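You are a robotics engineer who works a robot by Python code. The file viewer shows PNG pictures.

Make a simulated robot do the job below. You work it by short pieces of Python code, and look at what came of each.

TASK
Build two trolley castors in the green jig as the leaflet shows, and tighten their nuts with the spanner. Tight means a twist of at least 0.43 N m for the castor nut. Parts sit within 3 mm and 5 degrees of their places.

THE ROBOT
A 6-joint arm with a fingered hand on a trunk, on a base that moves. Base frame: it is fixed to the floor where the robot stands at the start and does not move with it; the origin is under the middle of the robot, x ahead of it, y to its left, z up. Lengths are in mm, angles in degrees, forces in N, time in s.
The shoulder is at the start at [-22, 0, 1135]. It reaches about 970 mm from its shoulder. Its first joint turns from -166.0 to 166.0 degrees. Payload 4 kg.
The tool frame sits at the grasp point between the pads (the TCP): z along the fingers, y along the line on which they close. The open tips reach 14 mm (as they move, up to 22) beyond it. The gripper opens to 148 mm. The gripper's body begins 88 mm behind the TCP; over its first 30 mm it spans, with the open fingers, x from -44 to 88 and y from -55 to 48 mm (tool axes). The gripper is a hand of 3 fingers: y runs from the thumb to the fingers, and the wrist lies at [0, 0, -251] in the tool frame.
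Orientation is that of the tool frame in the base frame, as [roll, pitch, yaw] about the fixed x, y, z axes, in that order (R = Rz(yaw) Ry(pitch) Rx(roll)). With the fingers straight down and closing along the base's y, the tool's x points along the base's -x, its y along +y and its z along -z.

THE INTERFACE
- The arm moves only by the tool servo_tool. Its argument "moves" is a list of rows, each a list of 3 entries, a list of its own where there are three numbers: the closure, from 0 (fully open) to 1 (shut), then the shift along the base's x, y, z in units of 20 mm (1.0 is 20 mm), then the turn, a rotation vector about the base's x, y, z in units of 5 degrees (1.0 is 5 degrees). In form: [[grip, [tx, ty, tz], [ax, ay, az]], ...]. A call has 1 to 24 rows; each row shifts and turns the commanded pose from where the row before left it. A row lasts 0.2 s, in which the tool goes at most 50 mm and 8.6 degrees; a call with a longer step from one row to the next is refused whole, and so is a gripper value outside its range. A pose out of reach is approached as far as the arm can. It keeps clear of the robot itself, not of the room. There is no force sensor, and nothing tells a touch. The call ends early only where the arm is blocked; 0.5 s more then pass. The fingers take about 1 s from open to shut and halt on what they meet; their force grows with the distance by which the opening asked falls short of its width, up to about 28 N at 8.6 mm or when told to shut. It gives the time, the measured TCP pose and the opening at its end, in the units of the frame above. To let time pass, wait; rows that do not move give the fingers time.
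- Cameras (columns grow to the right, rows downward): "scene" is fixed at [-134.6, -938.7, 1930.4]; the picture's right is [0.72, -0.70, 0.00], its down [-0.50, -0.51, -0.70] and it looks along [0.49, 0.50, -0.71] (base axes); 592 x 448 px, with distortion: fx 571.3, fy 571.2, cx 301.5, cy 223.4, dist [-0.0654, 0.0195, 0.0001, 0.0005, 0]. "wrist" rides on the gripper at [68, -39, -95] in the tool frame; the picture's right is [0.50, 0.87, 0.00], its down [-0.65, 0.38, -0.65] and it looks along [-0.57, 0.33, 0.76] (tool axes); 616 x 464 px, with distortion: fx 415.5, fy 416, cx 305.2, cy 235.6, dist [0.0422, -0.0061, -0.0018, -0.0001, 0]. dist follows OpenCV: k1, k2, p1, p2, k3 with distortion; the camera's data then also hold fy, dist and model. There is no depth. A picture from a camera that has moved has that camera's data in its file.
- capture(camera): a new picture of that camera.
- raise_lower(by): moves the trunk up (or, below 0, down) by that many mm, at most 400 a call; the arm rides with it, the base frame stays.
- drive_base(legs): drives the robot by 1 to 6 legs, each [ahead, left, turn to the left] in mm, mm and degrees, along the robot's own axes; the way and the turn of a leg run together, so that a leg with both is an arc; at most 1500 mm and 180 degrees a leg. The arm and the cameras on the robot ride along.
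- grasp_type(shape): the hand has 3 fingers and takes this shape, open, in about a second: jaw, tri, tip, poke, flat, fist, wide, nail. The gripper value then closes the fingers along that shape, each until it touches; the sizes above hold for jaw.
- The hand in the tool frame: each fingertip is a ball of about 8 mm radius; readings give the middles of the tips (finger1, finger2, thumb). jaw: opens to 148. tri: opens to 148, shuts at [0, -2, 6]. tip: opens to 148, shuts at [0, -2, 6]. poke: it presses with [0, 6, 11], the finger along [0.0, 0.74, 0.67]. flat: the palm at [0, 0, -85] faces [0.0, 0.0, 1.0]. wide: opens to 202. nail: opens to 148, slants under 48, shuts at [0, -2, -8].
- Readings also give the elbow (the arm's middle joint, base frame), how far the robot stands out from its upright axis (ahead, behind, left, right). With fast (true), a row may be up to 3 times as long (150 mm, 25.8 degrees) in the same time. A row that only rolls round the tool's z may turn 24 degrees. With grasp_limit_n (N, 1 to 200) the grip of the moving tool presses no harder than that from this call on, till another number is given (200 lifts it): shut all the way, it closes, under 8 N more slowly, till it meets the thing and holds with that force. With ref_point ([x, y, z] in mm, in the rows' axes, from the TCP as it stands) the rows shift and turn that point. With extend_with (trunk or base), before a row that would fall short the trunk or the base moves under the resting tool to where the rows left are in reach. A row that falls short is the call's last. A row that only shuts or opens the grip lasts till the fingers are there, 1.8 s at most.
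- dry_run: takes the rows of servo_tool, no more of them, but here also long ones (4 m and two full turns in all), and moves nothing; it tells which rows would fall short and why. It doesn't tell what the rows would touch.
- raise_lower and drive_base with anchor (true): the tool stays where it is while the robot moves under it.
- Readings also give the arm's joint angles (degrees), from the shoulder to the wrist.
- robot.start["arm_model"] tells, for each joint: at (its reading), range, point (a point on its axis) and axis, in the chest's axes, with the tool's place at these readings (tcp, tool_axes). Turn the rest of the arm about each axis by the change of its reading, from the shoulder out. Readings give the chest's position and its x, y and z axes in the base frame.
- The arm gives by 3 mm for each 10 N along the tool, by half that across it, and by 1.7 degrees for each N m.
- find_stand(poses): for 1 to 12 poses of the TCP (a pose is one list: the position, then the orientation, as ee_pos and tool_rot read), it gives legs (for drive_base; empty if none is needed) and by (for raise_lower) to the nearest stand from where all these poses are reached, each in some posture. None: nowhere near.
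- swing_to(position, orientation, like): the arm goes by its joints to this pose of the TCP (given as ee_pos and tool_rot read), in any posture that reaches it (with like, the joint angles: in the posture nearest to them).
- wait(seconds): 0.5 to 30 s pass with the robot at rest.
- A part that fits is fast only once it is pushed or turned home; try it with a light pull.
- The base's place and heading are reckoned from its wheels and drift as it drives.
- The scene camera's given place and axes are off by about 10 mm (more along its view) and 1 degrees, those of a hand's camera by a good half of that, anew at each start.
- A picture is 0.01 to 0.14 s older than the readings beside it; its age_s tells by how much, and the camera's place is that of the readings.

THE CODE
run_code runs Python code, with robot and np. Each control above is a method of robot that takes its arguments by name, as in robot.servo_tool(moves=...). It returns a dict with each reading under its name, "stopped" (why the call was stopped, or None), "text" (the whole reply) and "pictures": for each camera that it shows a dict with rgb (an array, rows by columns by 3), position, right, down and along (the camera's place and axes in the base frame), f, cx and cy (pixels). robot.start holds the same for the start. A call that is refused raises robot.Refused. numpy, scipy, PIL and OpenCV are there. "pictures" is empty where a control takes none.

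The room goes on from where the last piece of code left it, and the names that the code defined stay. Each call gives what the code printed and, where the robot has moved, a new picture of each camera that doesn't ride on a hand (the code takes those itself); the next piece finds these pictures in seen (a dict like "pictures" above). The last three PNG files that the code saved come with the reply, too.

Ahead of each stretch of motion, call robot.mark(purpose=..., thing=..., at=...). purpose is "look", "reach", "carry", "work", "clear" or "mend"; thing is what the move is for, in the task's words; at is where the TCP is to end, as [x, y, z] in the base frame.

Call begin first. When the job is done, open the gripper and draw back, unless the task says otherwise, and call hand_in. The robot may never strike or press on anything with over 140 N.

Request:
begin()

```text
The code runs in /workdir/runs/start0.
time: 0.0
ee_pos: [106.9, -287.8, 1105.2]
tool_rot: [-179.9, 0.0, -179.9]
width: 147.9
shape: jaw
fingertips: [[71.2, 40.7, 5.9], [-70.6, 40.1, 6.6], [0.0, -82.4, 6.1]]
joint angles: [70.7, -7.6, 0.0, 128.0, 7.9, 57.5, -164.9]
elbow: [18.3, 11.2, 1512.6]
trunk travel left (down, up): [-284.0, 33.0]
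robot x, y, heading: [0.2, 0.3, 0.1]
stands out: [260.0, 271.0, 359.0, 379.0]
chest position: [-50.4, -0.7, 1138.8]
chest axes: [[0.9925, 0.0, -0.1222], [0.0, 1.0, 0.0], [0.1222, 0.0, 0.9925]]
at 0 s; pictures: scene
```

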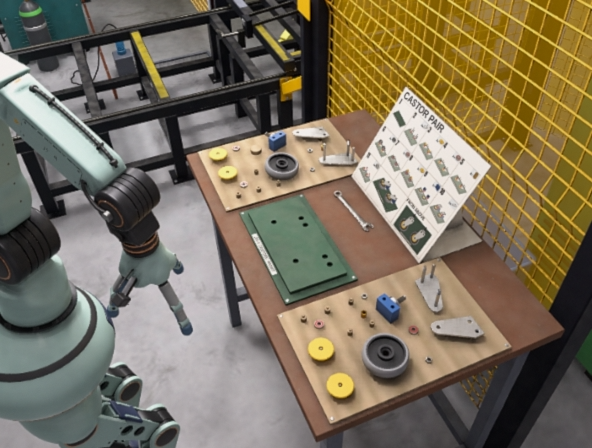

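```python
import cv2, json
from PIL import Image
s=robot.start
for k,v in s.items():
    if k not in('pictures','text'): print(k,v)
p=s['pictures']['scene']
print({k:v for k,v in p.items() if k!='rgb'})
im=p['rgb']
Image.fromarray(im).resize((1776,1344),Image.LANCZOS).save('s0.png')
r=robot.capture(camera='wrist')
w=r['pictures']['wrist']
print({k:v for k,v in w.items() if k!='rgb'})
Image.fromarray(w['rgb']).save('w0.png')
print(dir(robot))
```

```text
stopped None
time 0.0
ee_pos [106.9, -287.8, 1105.2]
tool_rot [-179.9, 0.0, -179.9]
width 147.9
shape jaw
fingertips [[71.2, 40.7, 5.9], [-70.6, 40.1, 6.6], [0.0, -82.4, 6.1]]
joint angles [70.7, -7.6, 0.0, 128.0, 7.9, 57.5, -164.9]
elbow [18.3, 11.2, 1512.6]
trunk travel left (down, up) [-284.0, 33.0]
robot x, y, heading [0.2, 0.3, 0.1]
stands out [260.0, 271.0, 359.0, 379.0]
chest position [-50.4, -0.7, 1138.8]
chest axes [[0.9925, 0.0, -0.1222], [0.0, 1.0, 0.0], [0.1222, 0.0, 0.9925]]
arm_model {'at': [70.74, -7.64, 0.0, 128.03, 7.89, 57.51, -164.86], 'range': [[-164.0, 164.0], [-84.0, 118.0], [0.0, 0.0], [2.0, 147.0], [-164.0, 164.0], [-115.0, 115.0], [-172.0, 172.0]], 'point': [[30.0, 0.0, -167.5], [30.0, 0.0, 0.0], [25.1, 14.1, 111.3], [26.0, 11.4, 376.1], [63.8, -96.8, 353.0], [130.7, -288.2, 234.1], [139.3, -288.2, 164.6]], 'axis': [[0.0, 0.0, -1.0], [0.944, 0.3299, 0.0], [0.0, 0.0, 0.0], [0.944, 0.3299, 0.0], [0.2846, -0.8143, -0.506], [0.958, 0.2612, 0.1184], [0.1226, 0.0, -0.9925]], 'slides': [False, False, False, False, False, False, False], 'tcp': [161.5, -288.2, -14.7], 'tool_axes': [[-0.9925, -0.0001, -0.1226], [-0.0001, 1.0, -0.0001], [0.1226, 0.0, -0.9925]]}
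{'position': array([-134.6, -938.7, 1930.4]), 'right': array([ 0.716 , -0.6981,  0.    ]), 'down': array([-0.4987, -0.5116, -0.6997]), 'along': array([ 0.4884,  0.501 , -0.7145]), 'f': 571.3, 'cx': 301.5, 'cy': 223.4, 'fy': 571.2, 'dist': array([-0.0654,  0.0195,  0.0001,  0.0005,  0.    ]), 'model': 'radial', 'age_s': 0.124}
{'position': array([  41.4, -327.3, 1198.5]), 'right': array([-0.4998,  0.8662, -0.0015]), 'down': array([0.6546, 0.3789, 0.6541]), 'along': array([ 0.5671,  0.3259, -0.7564]), 'f': 415.5, 'cx': 305.2, 'cy': 235.6, 'fy': 416.0, 'dist': array([ 0.0422, -0.0061, -0.0018, -0.0001,  0.    ]), 'model': 'radial', 'age_s': 0.136}
['Refused', '__class__', '__delattr__', '__dict__', '__dir__', '__doc__', '__eq__', '__firstlineno__', '__format__', '__ge__', '__getattr__', '__getattribute__', '__getstate__', '__gt__', '__hash__', '__init__', '__init_subclass__', '__le__', '__lt__', '__module__', '__ne__', '__new__', '__reduce__', '__reduce_ex__', '__repr__', '__setattr__', '__sizeof__', '__static_attributes__', '__str__', '__subclasshook__', '__weakref__', '_answer', '_n', 'start']
at 0 s; pictures: s0.png, w0.png
```

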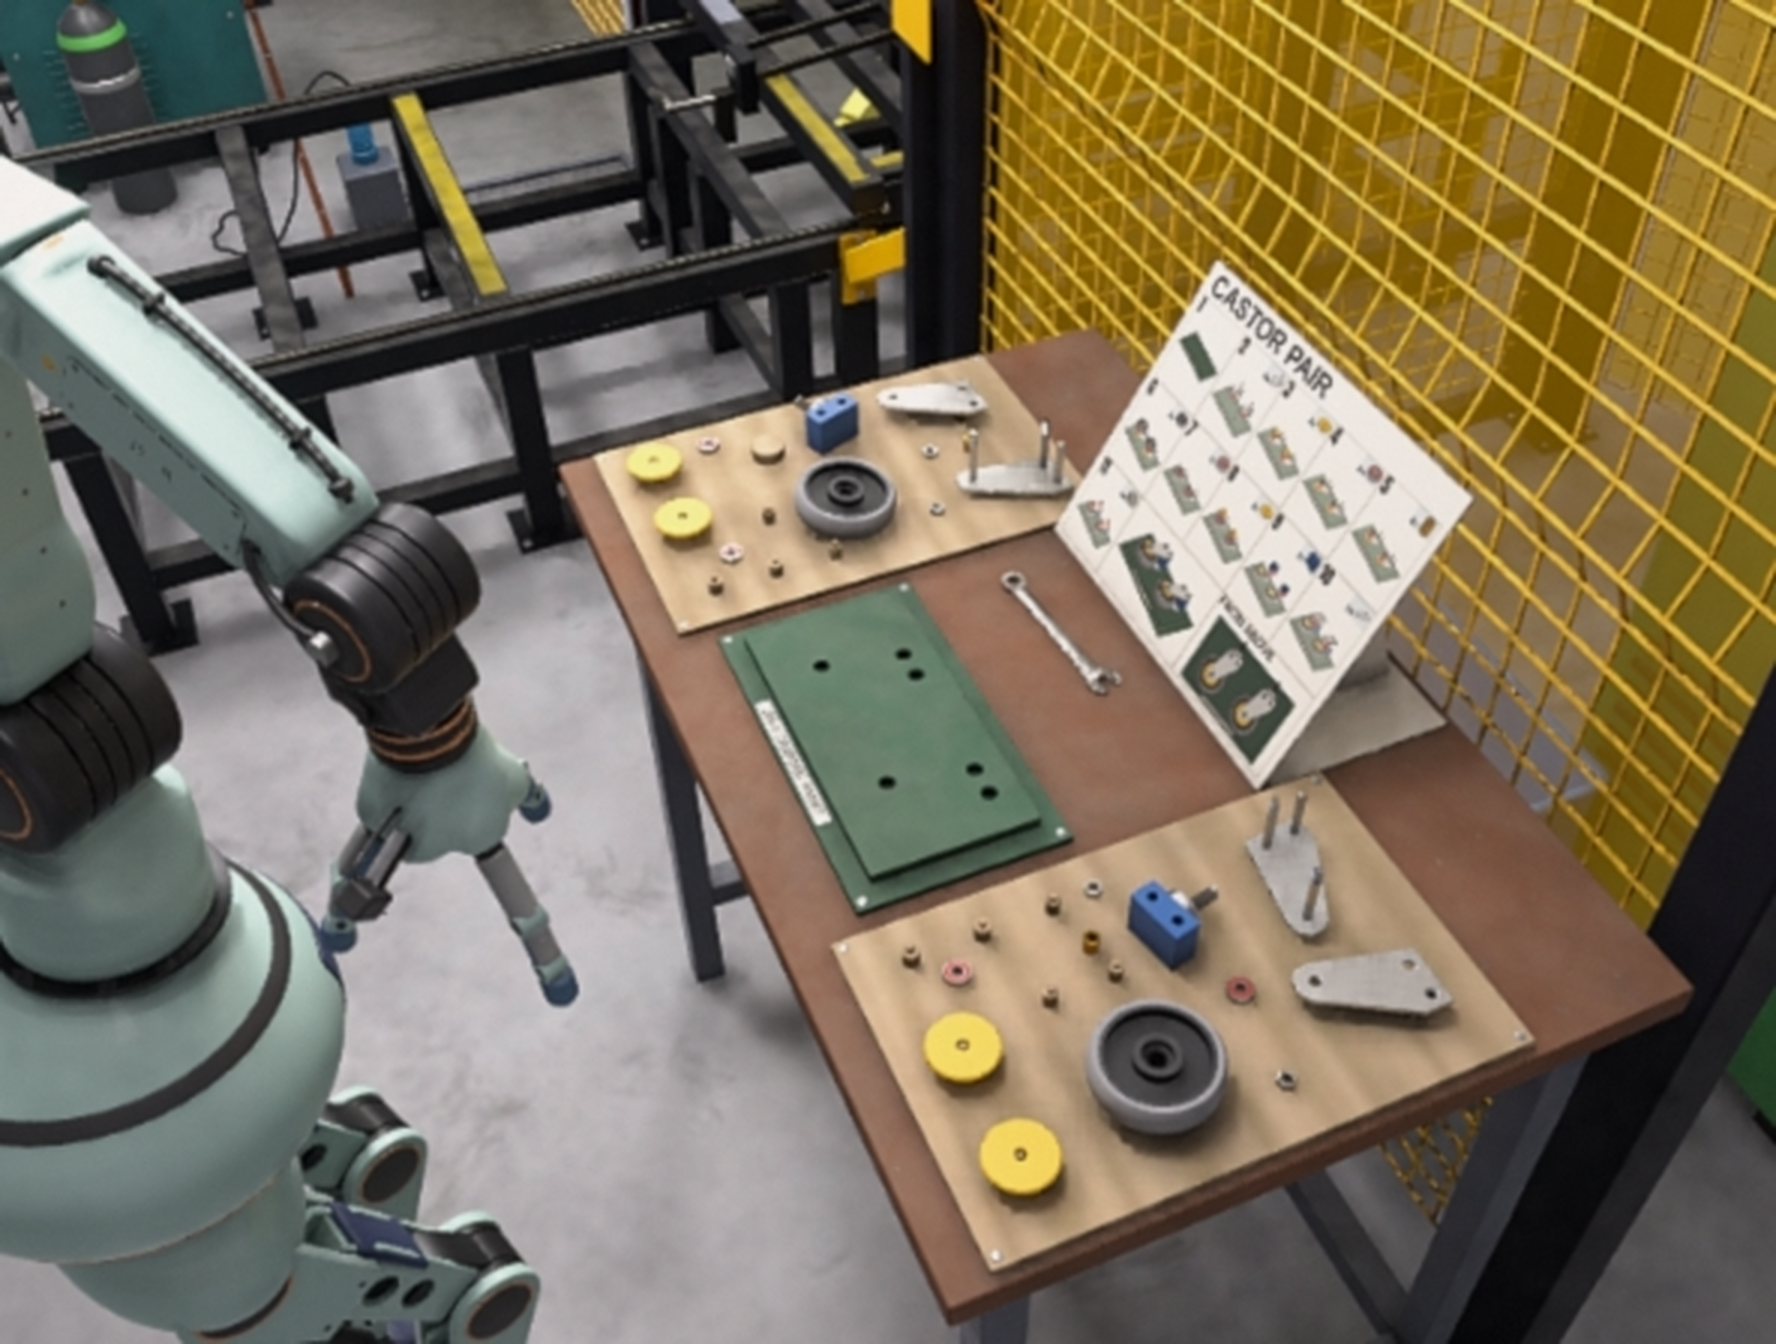

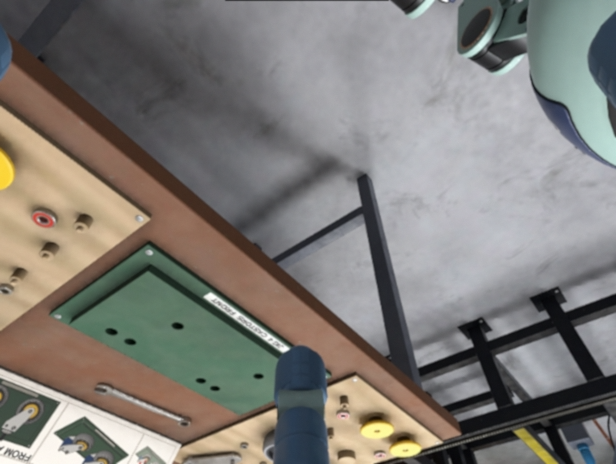

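```python
from scipy.spatial.transform import Rotation as Rot
from scipy.optimize import least_squares
def Kof(c): return np.array([[c['f'],0,c['cx']],[0,c['fy'],c['cy']],[0,0,1.]])
def Rof(c):
    M=np.array([c['right'],c['down'],c['along']],float)
    u,_,vt=np.linalg.svd(M); return u@vt
def ray(c,uv):
    uv=np.array(uv,float).reshape(-1,1,2)
    n=cv2.undistortPoints(uv,Kof(c),np.array(c['dist'],float)).reshape(-1,2)
    d=np.c_[n,np.ones(len(n))]@Rof(c)
    return d/np.linalg.norm(d,axis=1)[:,None]
def proj(c,P):
    P=np.array(P,float).reshape(-1,3)
    Q=(P-c['position'])@Rof(c).T
    uv,_=cv2.projectPoints(Q,np.zeros(3),np.zeros(3),Kof(c),np.array(c['dist'],float))
    return uv.reshape(-1,2)
def onz(c,uv,z):
    d=ray(c,uv); t=(z-c['position'][2])/d[:,2]
    return (c['position']+d*t[:,None]).squeeze()
def tri(obs):
    A=np.zeros((3,3));b=np.zeros(3)
    for c,uv in obs:
        d=ray(c,uv)[0];M=np.eye(3)-np.outer(d,d);A+=M;b+=M@c['position']
    P=np.linalg.solve(A,b)
    return P,[np.round(proj(c,P)[0]-uv,1) for c,uv in obs]
S0=s['pictures']['scene'];W0=w
np.set_printoptions(precision=1,suppress=True)
for n,a,b in [('hole near axle',(886/3,782/3),(178,326)),('h',(989/3,793/3),(111,331.5)),('h',(974/3,769/3),(130.5,341.5)),('h',(915/3,674/3),(201,381)),('h',(903/3,654/3),(215,388)),('h',(821/3,665/3),(259,376)),('screw',(861/3,902/3),(149,252)),('screw',(1061/3,832/3),(58,316)),('trayscrew',(842/3,947/3),(140,218)),('redw',(957/3,972/3),(43,217)),('yel',(682/3,516/3),(377,428))]:
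    a=np.array(a)-0.33
    print(n,*tri([(S0,a),(W0,b)]))
def crop(c,box,k,name):
    im=c['rgb'] if isinstance(c,dict) else c
    x0,y0,x1,y1=box
    Image.fromarray(im[y0:y1,x0:x1]).resize((int((x1-x0)*k),int((y1-y0)*k)),Image.LANCZOS).save(name)
crop(S0,(340,80,500,270),7,'a.png')
crop(S0,(270,250,520,430),6,'b.png')
crop(S0,(190,105,380,245),8,'c.png')
```

```text
hole near axle [ 504.5 -256.4  859.1] [array([-1., -4.]), array([-3.3, -7.3])]
h [ 554.9 -327.1  862. ] [array([-0.7, -3.7]), array([-2.6, -6.7])]
h [ 564.7 -299.9  861.9] [array([-0.9, -3.7]), array([-2.8, -6.6])]
h [ 602.6 -187.8  867.4] [array([-1.8, -4. ]), array([-4.1, -6.8])]
h [ 612.1 -162.4  867. ] [array([-1.9, -3.9]), array([-4.2, -6.5])]
h [ 551.6 -119.9  865.6] [array([-2.3, -4. ]), array([-5.1, -6.8])]
screw [ 415.5 -323.8  839.1] [array([-0. , -3.5]), array([-1.8, -6.9])]
screw [ 573.6 -392.   850.6] [array([-0.4, -3.3]), array([-2. , -5.9])]
trayscrew [ 375.9 -345.3  835.4] [array([ 0.2, -2.7]), array([-1. , -5.7])]
redw [ 415.5 -431.1  847.9] [array([ 0.2, -2. ]), array([-0.8, -4.4])]
yel [572.9 101.7 884.6] [array([-3.1, -2.4]), array([-6.2, -4.1])]
at 0 s; pictures: a.png, b.png, c.png
```

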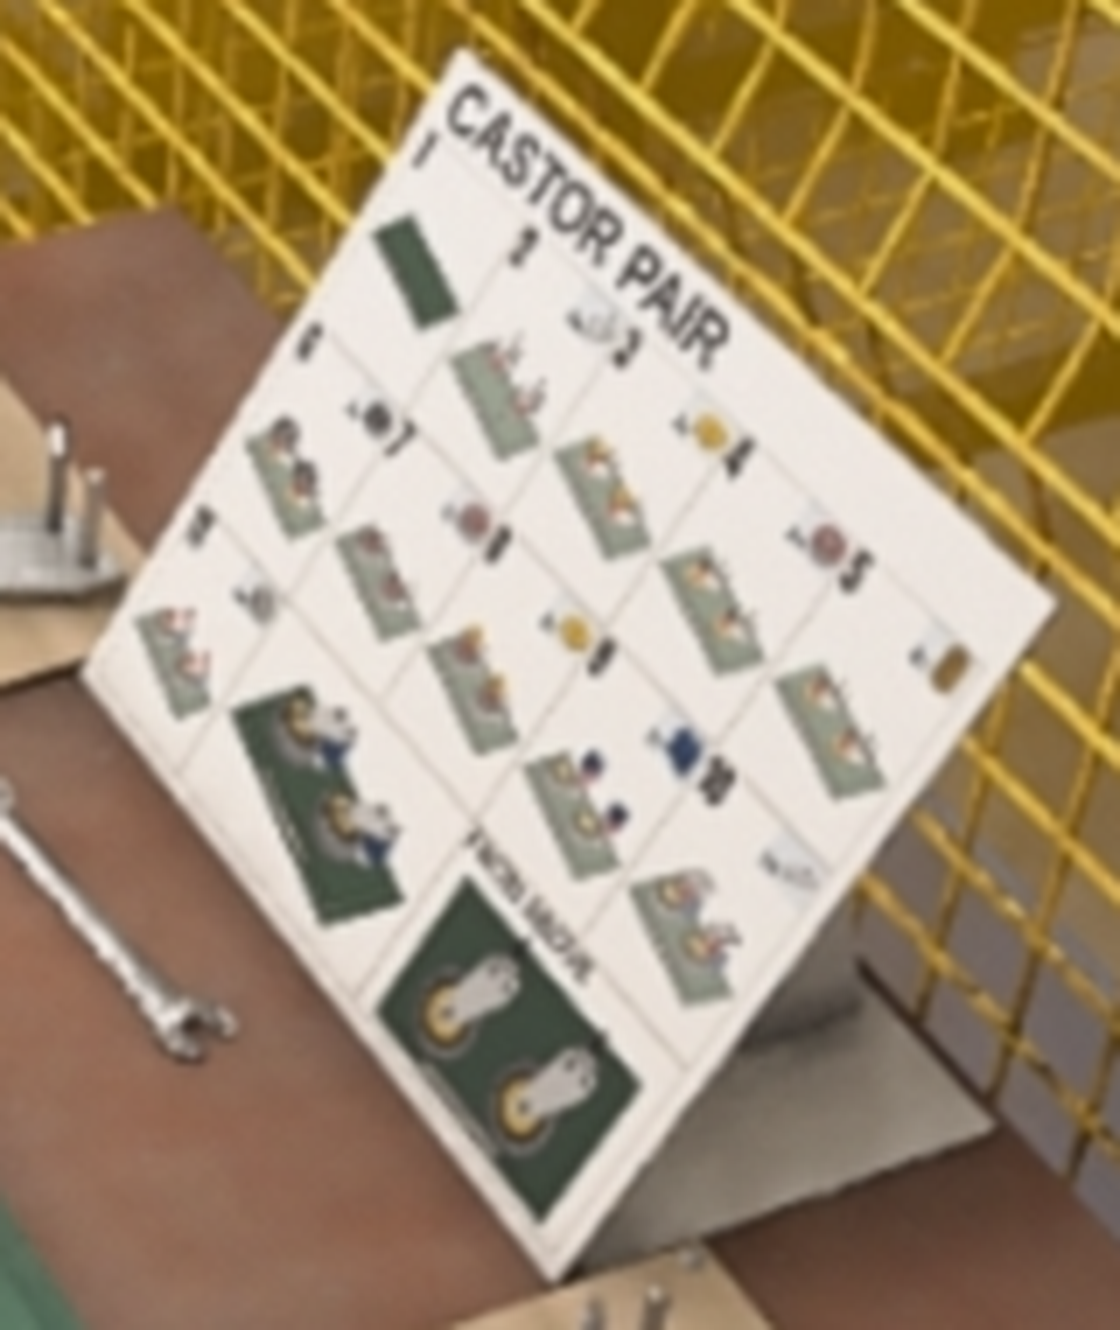

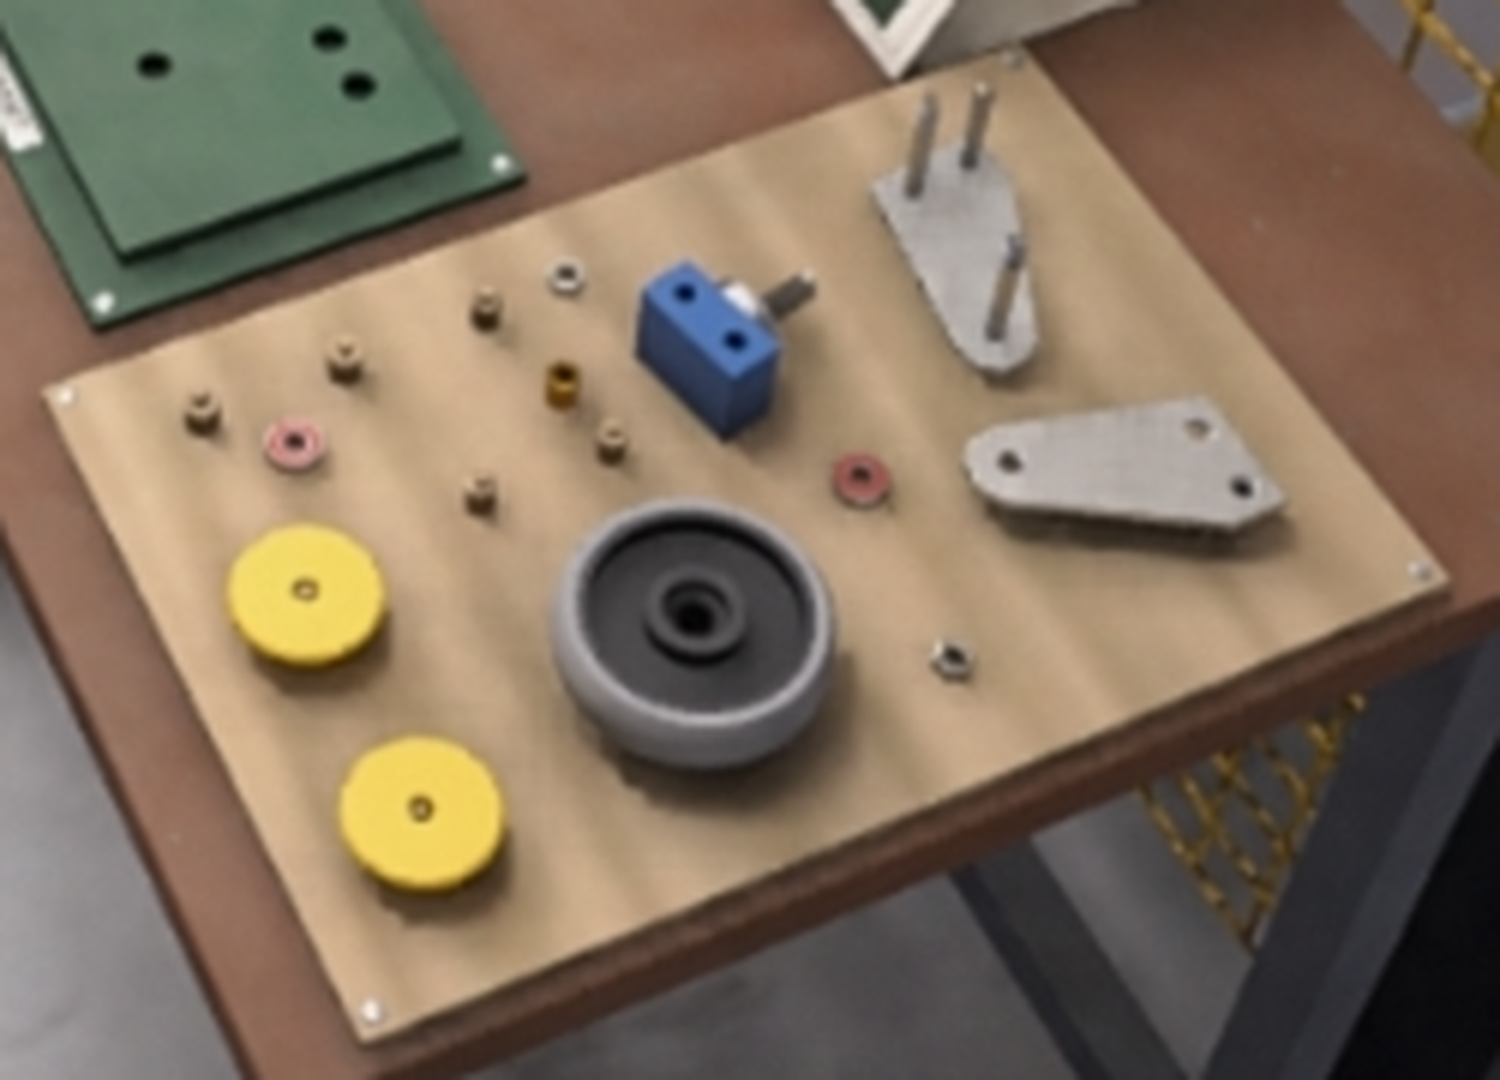

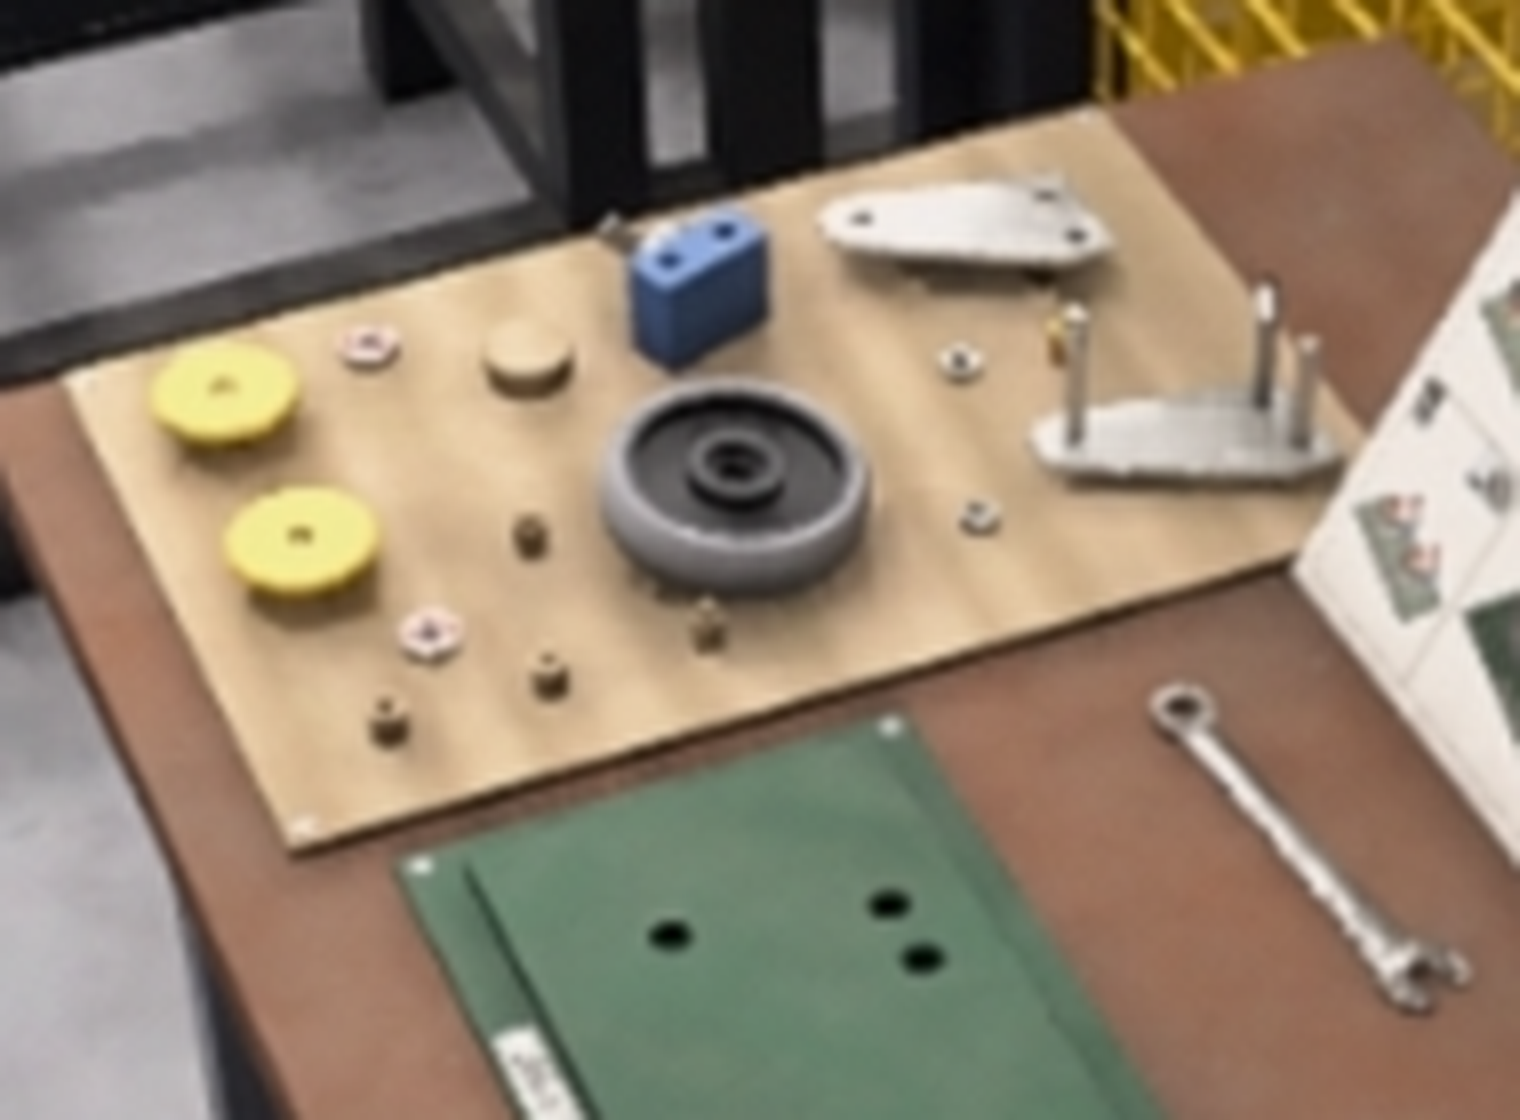

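```python
pts={'tabFR':(950,1310),'tabBR':(1690,990),'tabFL':(560,465),'tabBL':(1092,330),'leafL':(1057,527),'leafR':(1258,785),
'Rplate':(1290,880),'Rtop':(1370,985),'Rwheel':(1157,1070),'Ry1':(962,1050),'Ry2':(1020,1160),'Rnut2':(1286,1080),'Rblock':(1165,935),
'Lplate':(1015,482),'Ltop':(932,402),'Ly1':(655,465),'Ly2':(683,520),'Lblock':(832,430),'Lwheel':(845,500),'span':(1060,632),'jig':(890,730)}
E={}
for k,v in pts.items():
    E[k]=onz(S0,np.array(v)/3-0.33,850); print(k,E[k])
t=E['tabFL']-E['tabFR'];print(np.degrees(np.arctan2(t[1],t[0]))-90,np.linalg.norm(t))
t/=np.linalg.norm(t);n=np.array([t[1],-t[0],0])
for k in E: print(k,round(E[k]@n),round(E[k]@t))
# leaflet top corners: in plane of constant t
for uv,b in(((1217,262),'leafL'),((1472,497),'leafR')):
    d=ray(S0,np.array(uv)/3)[0];lam=((E[b]-S0['position'])@t)/(d@t);P=S0['position']+lam*d;print(P,P@n,P@t)
poses=[list(E[k][:2])+[z,180,0,130] for k,z in [('Rplate',870),('Rtop',870),('Ry2',870),('Lplate',870),('Ltop',870),('Ly1',870),('jig',900),('jig',1000),('span',860)]]
print(robot.find_stand(poses=poses))
```

```text
tabFR [ 218.6 -617.8  850. ]
tabBR [ 793.  -836.4  850. ]
tabFL [557.9 268.8 850. ]
tabBL [1117.9   52.   850. ]
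leafL [ 844.  -143.8  850. ]
leafR [ 721.2 -480.2  850. ]
Rplate [ 660.3 -559.   850. ]
Rtop [ 623.5 -661.6  850. ]
Rwheel [ 452.8 -596.1  850. ]
Ry1 [ 364.2 -485.9  850. ]
Ry2 [ 329.9 -575.8  850. ]
Rnut2 [ 512.6 -666.7  850. ]
Rblock [ 548.6 -523.6  850. ]
Lplate [864.7 -69.  850. ]
Ltop [898.6  81.5 850. ]
Ly1 [626.2 201.6 850. ]
Ly2 [592.8 115.8 850. ]
Lblock [791.7 119.3 850. ]
Lwheel [725.3  28.2 850. ]
span [ 738.5 -243.   850. ]
jig [ 545.5 -222.2  850. ]
-20.941261821566428 949.3125991861832
tabFR 425 -499
tabBR 1040 -498
tabFL 425 450
tabBL 1025 448
leafL 840 167
leafR 845 -191
Rplate 817 -286
Rtop 819 -395
Rwheel 636 -395
Ry1 514 -324
Ry2 514 -420
Rnut2 717 -439
Rblock 700 -293
Lplate 832 245
Ltop 810 397
Ly1 513 412
Ly2 512 320
Lblock 697 394
Lwheel 667 286
span 777 37
jig 589 -13
[ 975.8 -194.2 1108.9] 980.7772754431376 167.36546266677064
[ 854.9 -531.4 1112.4] 988.3309855488557 -190.73721282765632
{'stopped': None, 'text': 'legs: [[375.0, -150.0, 0.0]]\nby: -200.0', 'legs': [[375.0, -150.0, 0.0]], 'by': -200.0, 'pictures': {}}
at 0 s; pictures: scene
```

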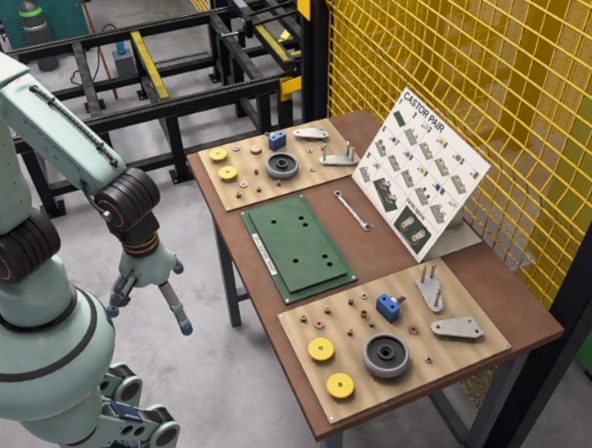

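```python
im=cv2.resize(S0['rgb'],None,fx=3,fy=3,interpolation=cv2.INTER_CUBIC).copy()
def circ(im,c,cen,r,col,k=3):
    a=np.linspace(0,2*np.pi,60);P=np.array(cen)+np.c_[r*np.cos(a),r*np.sin(a),0*a]
    uv=(proj(c,P)+.5)*k-.5
    cv2.polylines(im,[uv.round().astype(np.int32)],True,col,1,cv2.LINE_AA)
for z,r,col in[(970,70,(255,0,0)),(850,150,(0,0,255)),(750,150,(0,255,0)),(300,260,(255,0,255))]:
    circ(im,S0,[-50 if z>400 else 0,0,z],r,col)
Image.fromarray(im[500:,:900]).save('a.png')
crop(W0,(380,0,616,200),4,'b.png')
cur=np.array(s['ee_pos'])
for P in ([600,-230,870],[700,-250,870],[780,-280,870]):
    print(robot.dry_run(moves=[[0,list((np.array(P)-cur)/20),[0,0,-10]]])['text'])
print(tri([(S0,(372/3,1175/3)),(W0,(481,30))]))
```

```text
every row is in reach
fingertips at the last pose, as now bent (base frame): [[586.0, -150.0, 863.0], [677.0, -258.0, 863.0], [537.0, -283.0, 863.0]]
would fall short: row 1 (row 1: the arm is stretched; short by 46.0 mm and 4.0 degrees; no clear posture reaches the last pose from here; it does with the base 100.0 mm ahead and 0.0 to the left; it does with the tool turned by [-3.0, -30.0, 0.0] degrees about the base axes; with extend_with the robot looks for a place from which the rows are in reach)
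fingertips at the last pose, as now bent (base frame): [[686.0, -170.0, 863.0], [777.0, -278.0, 863.0], [637.0, -303.0, 863.0]]
would fall short: row 1 (row 1: the arm is stretched; short by 143.0 mm and 10.0 degrees; no clear posture reaches the last pose from here; it does with the base 200.0 mm ahead and 0.0 to the left; with extend_with the robot looks for a place from which the rows are in reach)
fingertips at the last pose, as now bent (base frame): [[766.0, -200.0, 863.0], [857.0, -308.0, 863.0], [717.0, -333.0, 863.0]]
(array([ 85.6, 168.3, 134.7]), [array([-1. ,  0.1]), array([-1.4,  0.7])])
at 0 s; pictures: scene, a.png, b.png
```

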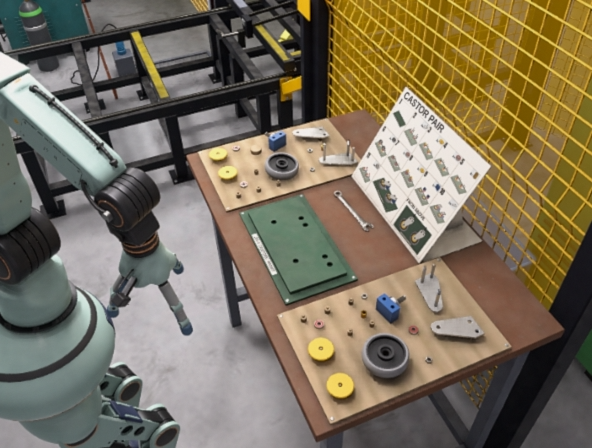

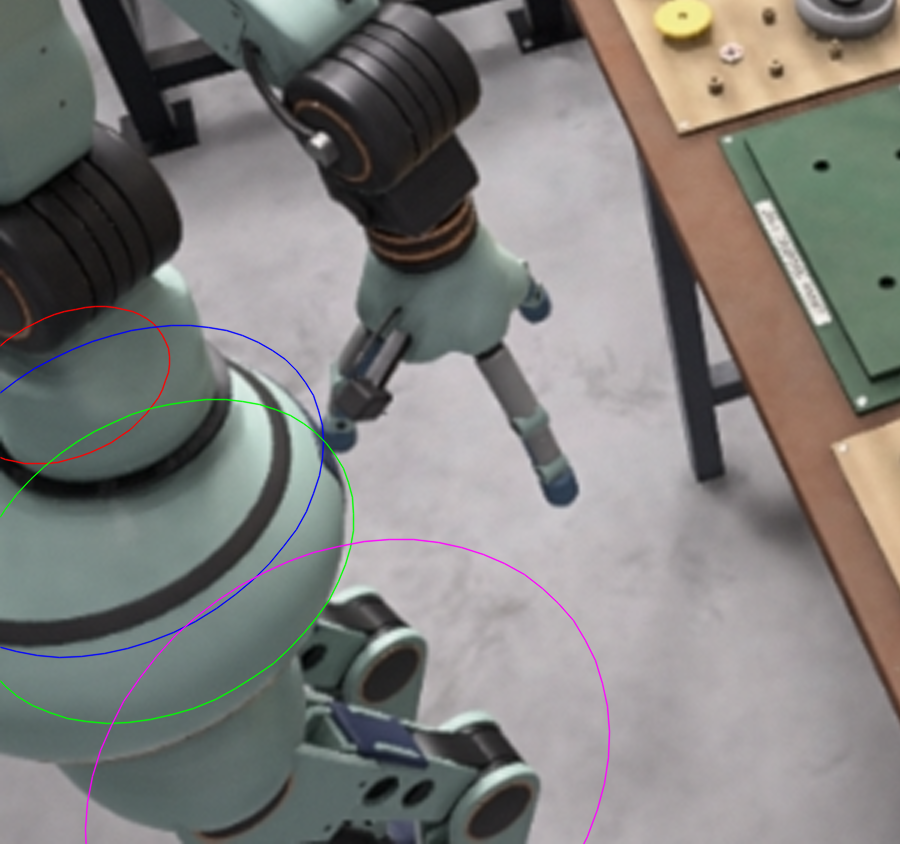

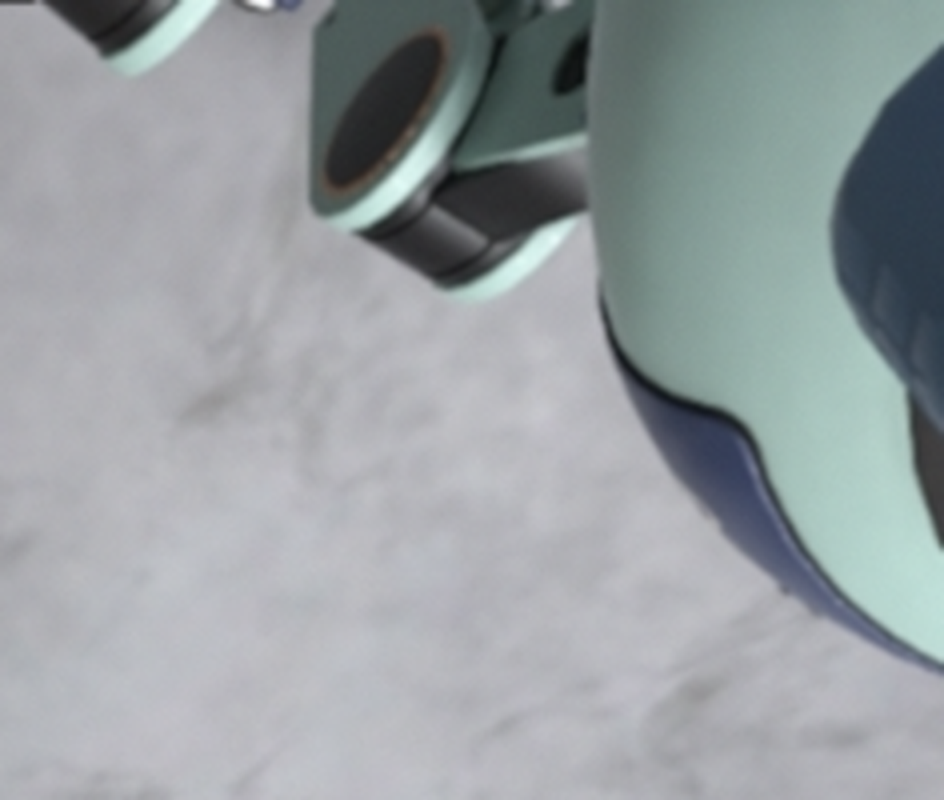

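```python
for uv in [(527,5),(527,40),(530,75),(540,100),(555,122),(580,146),(614,166)]:
    d=ray(W0,uv)[0];o=W0['position']
    print(uv,[ (o+d*(y-o[1])/d[1]).round() for y in(-60,0,60)])
for uv in [(343/3,990/3),(340/3,1040/3),(320/3,940/3),(280/3,890/3),(305/3,1140/3),(540/3,1290/3),(425/3,1160/3)]:
    d=ray(S0,uv)[0];o=S0['position']
    print(np.round(uv),[ (o+d*(y-o[1])/d[1]).round() for y in(-150,-60,0,150)])
for uv in [(705/3,975/3),(700/3,880/3)]:
    print(onz(S0,uv,0))
print(onz(W0,(365,178),0), onz(W0,(365,178),0)@n,onz(W0,(365,178),0)@t)
```

```text
(527, 5) [array([ 19., -60., 680.]), array([ 14.,   0., 564.]), array([  9.,  60., 448.])]
(527, 40) [array([ 43., -60., 731.]), array([ 44.,   0., 626.]), array([ 44.,  60., 521.])]
(530, 75) [array([ 64., -60., 781.]), array([ 69.,   0., 687.]), array([ 74.,  60., 593.])]
(540, 100) [array([ 73., -60., 822.]), array([ 80.,   0., 737.]), array([ 87.,  60., 653.])]
(555, 122) [array([ 76., -60., 860.]), array([ 84.,   0., 784.]), array([ 92.,  60., 708.])]
(580, 146) [array([ 76., -60., 903.]), array([ 84.,   0., 836.]), array([ 92.,  60., 770.])]
(614, 166) [array([ 70., -60., 940.]), array([ 77.,   0., 882.]), array([ 83.,  60., 824.])]
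[114. 330.] [array([  61., -150.,  880.]), array([ 83., -60., 760.]), array([ 98.,   0., 680.]), array([135., 150., 481.])]
[113. 347.] [array([  45., -150.,  831.]), array([ 65., -60., 705.]), array([ 79.,   0., 622.]), array([113., 150., 412.])]
[107. 313.] [array([  60., -150.,  944.]), array([ 82., -60., 831.]), array([ 97.,   0., 756.]), array([134., 150., 569.])]
[ 93. 297.] [array([  48., -150., 1012.]), array([ 69., -60., 908.]), array([ 83.,  -0., 838.]), array([118., 150., 663.])]
[102. 380.] [array([ -10., -150.,  748.]), array([  5., -60., 613.]), array([ 14.,   0., 523.]), array([ 38., 150., 299.])]
[180. 430.] [array([ 124., -150.,  281.]), array([153., -60.,  93.]), array([173.,   0., -33.]), array([ 222.,  150., -346.])]
[142. 387.] [array([  69., -150.,  618.]), array([ 92., -60., 468.]), array([107.,   0., 368.]), array([146., 150., 118.])]
[591.8 191.2   0. ]
[689.4 319.7   0. ]
[614.4 235.9   0. ] 489.53373819517634 439.9142325636115
at 0 s; pictures: none, as the robot has not moved
```

```python
robot.mark(purpose='reach',thing='work place in front of the green jig',at=[243,-402,1105])
r=robot.drive_base(legs=[[260,-48,-21]])
print(r['text'])
```

```text
time: 2.2
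ee_pos: [242.4, -404.1, 1103.6]
tool_rot: [-180.0, 0.0, 158.7]
width: 147.9
shape: jaw
fingertips: [[71.2, 40.7, 5.9], [-70.6, 40.1, 6.6], [0.0, -82.4, 6.1]]
joint angles: [70.7, -7.6, 0.0, 128.0, 7.9, 57.5, -164.9]
elbow: [270.6, -94.2, 1507.6]
trunk travel left (down, up): [-284.0, 33.0]
robot x, y, heading: [243.5, -94.1, -21.5]
stands out: [260.0, 271.0, 359.0, 379.0]
chest position: [199.7, -77.2, 1139.1]
chest axes: [[0.9248, -0.3601, -0.1226], [0.3628, 0.9319, 0.0], [0.1142, -0.0445, 0.9925]]
at 2 s; pictures: scene
```

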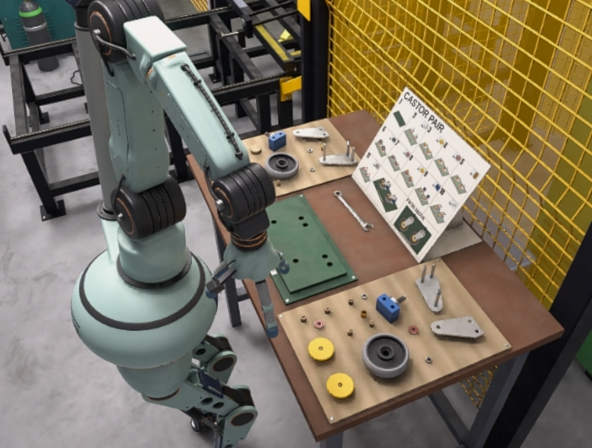

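```python
import pickle,time
R0=np.diag([-1.,1,-1])
def Rpsi(psi): return Rot.from_euler('z',psi,degrees=True).as_matrix()@R0
def Rrpy(a): return Rot.from_euler('xyz',a,degrees=True).as_matrix()
def psi_of(R): 
    M=R@R0.T; return np.degrees(np.arctan2(M[1,0]-M[0,1],M[0,0]+M[1,1]))
class G: pass
g=G(); g.P=np.array(r['ee_pos'],float); g.R=Rrpy(r['tool_rot']); g.grip=0.; g.last=r
PICS=[]; LOG=[]
def snap(name=None,cam='wrist',k=2,flip=True):
    q=robot.capture(camera=cam); c=dict(q['pictures'][cam]); c['cam']=cam
    src=q if 'ee_pos' in q else g.last
    c['P']=np.array(src['ee_pos'],float); c['R']=Rrpy(src['tool_rot']); c['tips']=src.get('fingertips'); c['q']=src.get('joint angles');c['cmdP']=g.P.copy();c['cmdR']=g.R.copy()
    c['id']=len(PICS); PICS.append(c)
    if name:
        Image.fromarray(c['rgb']).resize((c['rgb'].shape[1]*k,c['rgb'].shape[0]*k),Image.LANCZOS).save(name)
    return c
def show(q):
    R=Rrpy(q['tool_rot'])
    e=np.degrees(Rot.from_matrix(R@g.R.T).as_rotvec())
    print('t',q['time'],'pos',q['ee_pos'],'psi %.1f'%psi_of(R),'err',np.array(q['ee_pos'])-g.P,e,'w',q['width'],'stop',q['stopped'],'q',q['joint angles'])
def path_rows(wps,v=40.,w=7.,ease=True,grip0=None):
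    # wps: list of (P,R,grip); straight pieces, eased at both ends
    Ps=[g.P]+[np.array(x[0],float) for x in wps]; Rs=[g.R]+[x[1] for x in wps]; Gs=[g.grip if grip0 is None else grip0]+[x[2] for x in wps]
    L=[max(np.linalg.norm(Ps[i+1]-Ps[i])/v,np.degrees(Rot.from_matrix(Rs[i+1]@Rs[i].T).magnitude())/w,1e-6) for i in range(len(wps))]
    T=sum(L);cum=np.r_[0,np.cumsum(L)]
    N=max(1,int(np.ceil(T-1e-6)))
    if ease and T>1.5:
        N=int(np.ceil(T+1)); wt=np.ones(N); wt[0]=.55; wt[-1]=.45
    else: wt=np.ones(N)
    ss=np.cumsum(wt)/wt.sum()*T
    out=[]
    for x in ss:
        i=min(np.searchsorted(cum,x-1e-9)-1,len(L)-1); i=max(i,0); f=min(1,(x-cum[i])/L[i])
        P=Ps[i]+f*(Ps[i+1]-Ps[i]); R=Rot.from_rotvec(f*Rot.from_matrix(Rs[i+1]@Rs[i].T).as_rotvec()).as_matrix()@Rs[i]
        out.append((P,R,Gs[i]+f*(Gs[i+1]-Gs[i])))
    return out
def torows(seq):
    rows=[];P=g.P;R=g.R
    for p,Rr,gr in seq:
        rows.append([float(np.clip(gr,0,1)),[float(x) for x in (p-P)/20],[float(x) for x in np.degrees(Rot.from_matrix(Rr@R.T).as_rotvec())/5]]);P=p;R=Rr
    return rows
def run(seq,quiet=False,**kw):
    for i in range(0,len(seq),24):
        sub=seq[i:i+24]
        q=robot.servo_tool(moves=torows(sub),**kw)
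        g.P,g.R,g.grip=np.array(sub[-1][0],float),sub[-1][1],sub[-1][2]; g.last=q; LOG.append((g.P.copy(),g.R.copy(),q))
        if q['stopped']:
            print('STOPPED',q['text']); break
    if not quiet: show(q)
    return q
def go(wps,v=40.,w=7.,quiet=False,ease=True,**kw): return run(path_rows(wps,v,w,ease),quiet,**kw)
def dry(wps):
    print(robot.dry_run(moves=torows([(np.array(a,float),b,c) for a,b,c in wps]))['text'])
def NT(a,b,z): return a*n+b*t+np.array([0,0,z])
c=snap('a.png')
q=robot.capture(camera='wrist'); print(q.keys()); print(q['text'])
print(c['R'].T@(c['position']-c['P']), Rof(c)@c['R'])
```

```text
dict_keys(['stopped', 'text', 'taken', 'pictures'])
taken
[ 65.6 -36.9 -96.7] [[ 0.5  0.9  0. ]
 [-0.7  0.4 -0.7]
 [-0.6  0.3  0.8]]
at 2 s; pictures: a.png
```

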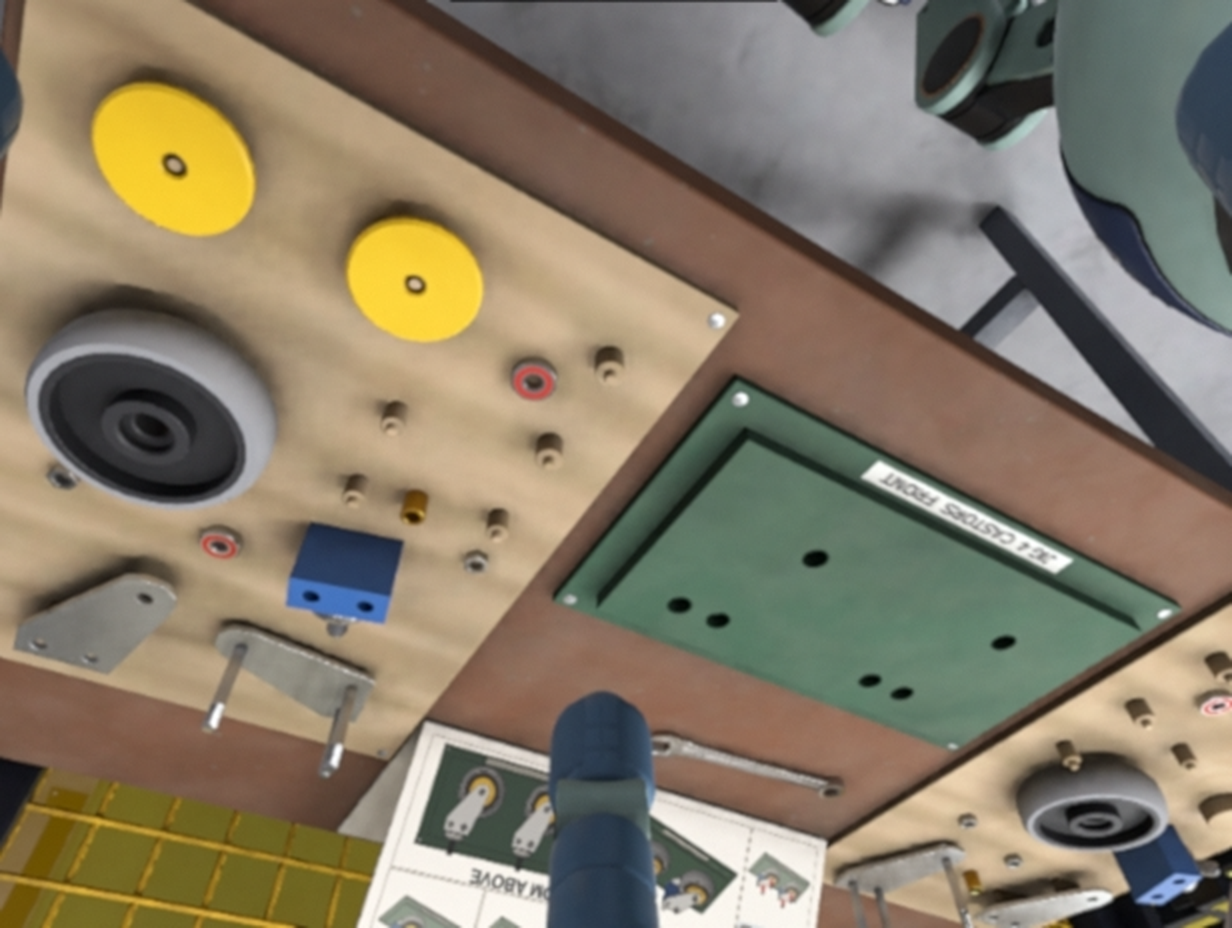

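```python
np.set_printoptions(precision=2,suppress=True)
for i in range(3):
    q=robot.wait(seconds=0.5); g.last=q
    c=snap()
    print(q['time'],q['ee_pos'],q['tool_rot'],c['position'],c['R'].T@(c['position']-c['P']),q['robot x, y, heading'],q['chest position'])
print(np.round(Rof(c)@c['R'],4).tolist())
print(np.round(Rof(W0)@Rrpy(s['tool_rot']),4).tolist())
```

```text
2.8 [242.3, -404.0, 1103.6] [-180.0, 0.0, 158.7] [ 167.8 -414.6 1200.2] [ 65.56 -36.94 -96.6 ] [243.9, -94.3, -21.5] [199.7, -77.2, 1139.0]
3.3 [242.2, -404.0, 1103.6] [-180.0, 0.0, 158.7] [ 167.7 -414.6 1200.2] [ 65.56 -36.94 -96.6 ] [243.9, -94.3, -21.5] [199.6, -77.1, 1139.0]
3.8 [242.2, -404.0, 1103.6] [-180.0, 0.0, 158.7] [ 167.7 -414.6 1200.2] [ 65.56 -36.94 -96.6 ] [243.9, -94.3, -21.5] [199.6, -77.1, 1139.0]
[[0.5012, 0.8654, 0.0002], [-0.6542, 0.379, -0.6545], [-0.5665, 0.3279, 0.7561]]
[[0.4983, 0.867, 0.0], [-0.6553, 0.3766, -0.6548], [-0.5677, 0.3263, 0.7558]]
at 4 s; pictures: scene
```

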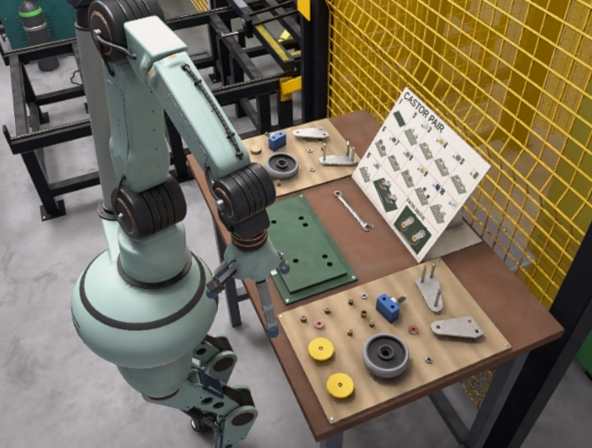

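```python
CAM=np.array([68,-39,-95.])
g.P=np.array(q['ee_pos'],float); g.R=Rrpy(q['tool_rot'])
Rl=Rot.from_rotvec(-t*np.radians(10)).as_matrix()@Rpsi(-51)
print(Rl@np.array([-.567,.327,.756]))
Pl=NT(735,-12,1185)-Rl@CAM
print(Pl,Pl@n)
dry([(Pl,Rl,0)])
mid=(g.P+Pl)/2; Rm=Rot.from_rotvec(.5*Rot.from_matrix(Rl@g.R.T).as_rotvec()).as_matrix()@g.R
robot.mark(purpose='look',thing='leaflet',at=[float(x) for x in Pl])
go([(mid,Rm,0)]); c=snap('a.png'); print(c['R'].T@(c['position']-c['P']))
go([(Pl,Rl,0)]); c=snap(); print(c['R'].T@(c['position']-c['P']))
Image.fromarray(c['rgb'][::-1,::-1]).resize((1848,1392),Image.LANCZOS).save('b.png')
```

```text
[ 0.72 -0.28 -0.63]
[ 769.56 -307.68 1105.06] 828.6951204982677
every row is in reach
fingertips at the last pose, as now bent (base frame): [[759.0, -226.0, 1093.0], [847.0, -336.0, 1114.0], [708.0, -359.0, 1093.0]]
t 6.1 pos [508.3, -353.8, 1103.2] psi -36.1 err [ 2.42  2.04 -1.13] [0.08 0.01 0.01] w 147.9 stop None q [25.9, -3.5, 0.0, 119.8, 7.3, 53.5, -105.0]
[ 65.42 -38.25 -93.64]
t 8.2 pos [771.8, -308.4, 1104.3] psi -51.2 err [ 2.24 -0.72 -0.76] [ 0.28  0.03 -0.2 ] w 147.9 stop None q [1.0, 21.0, 0.0, 84.2, 0.5, 57.8, -61.3]
[ 67.14 -37.28 -95.16]
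at 8 s; pictures: scene, a.png, b.png
```

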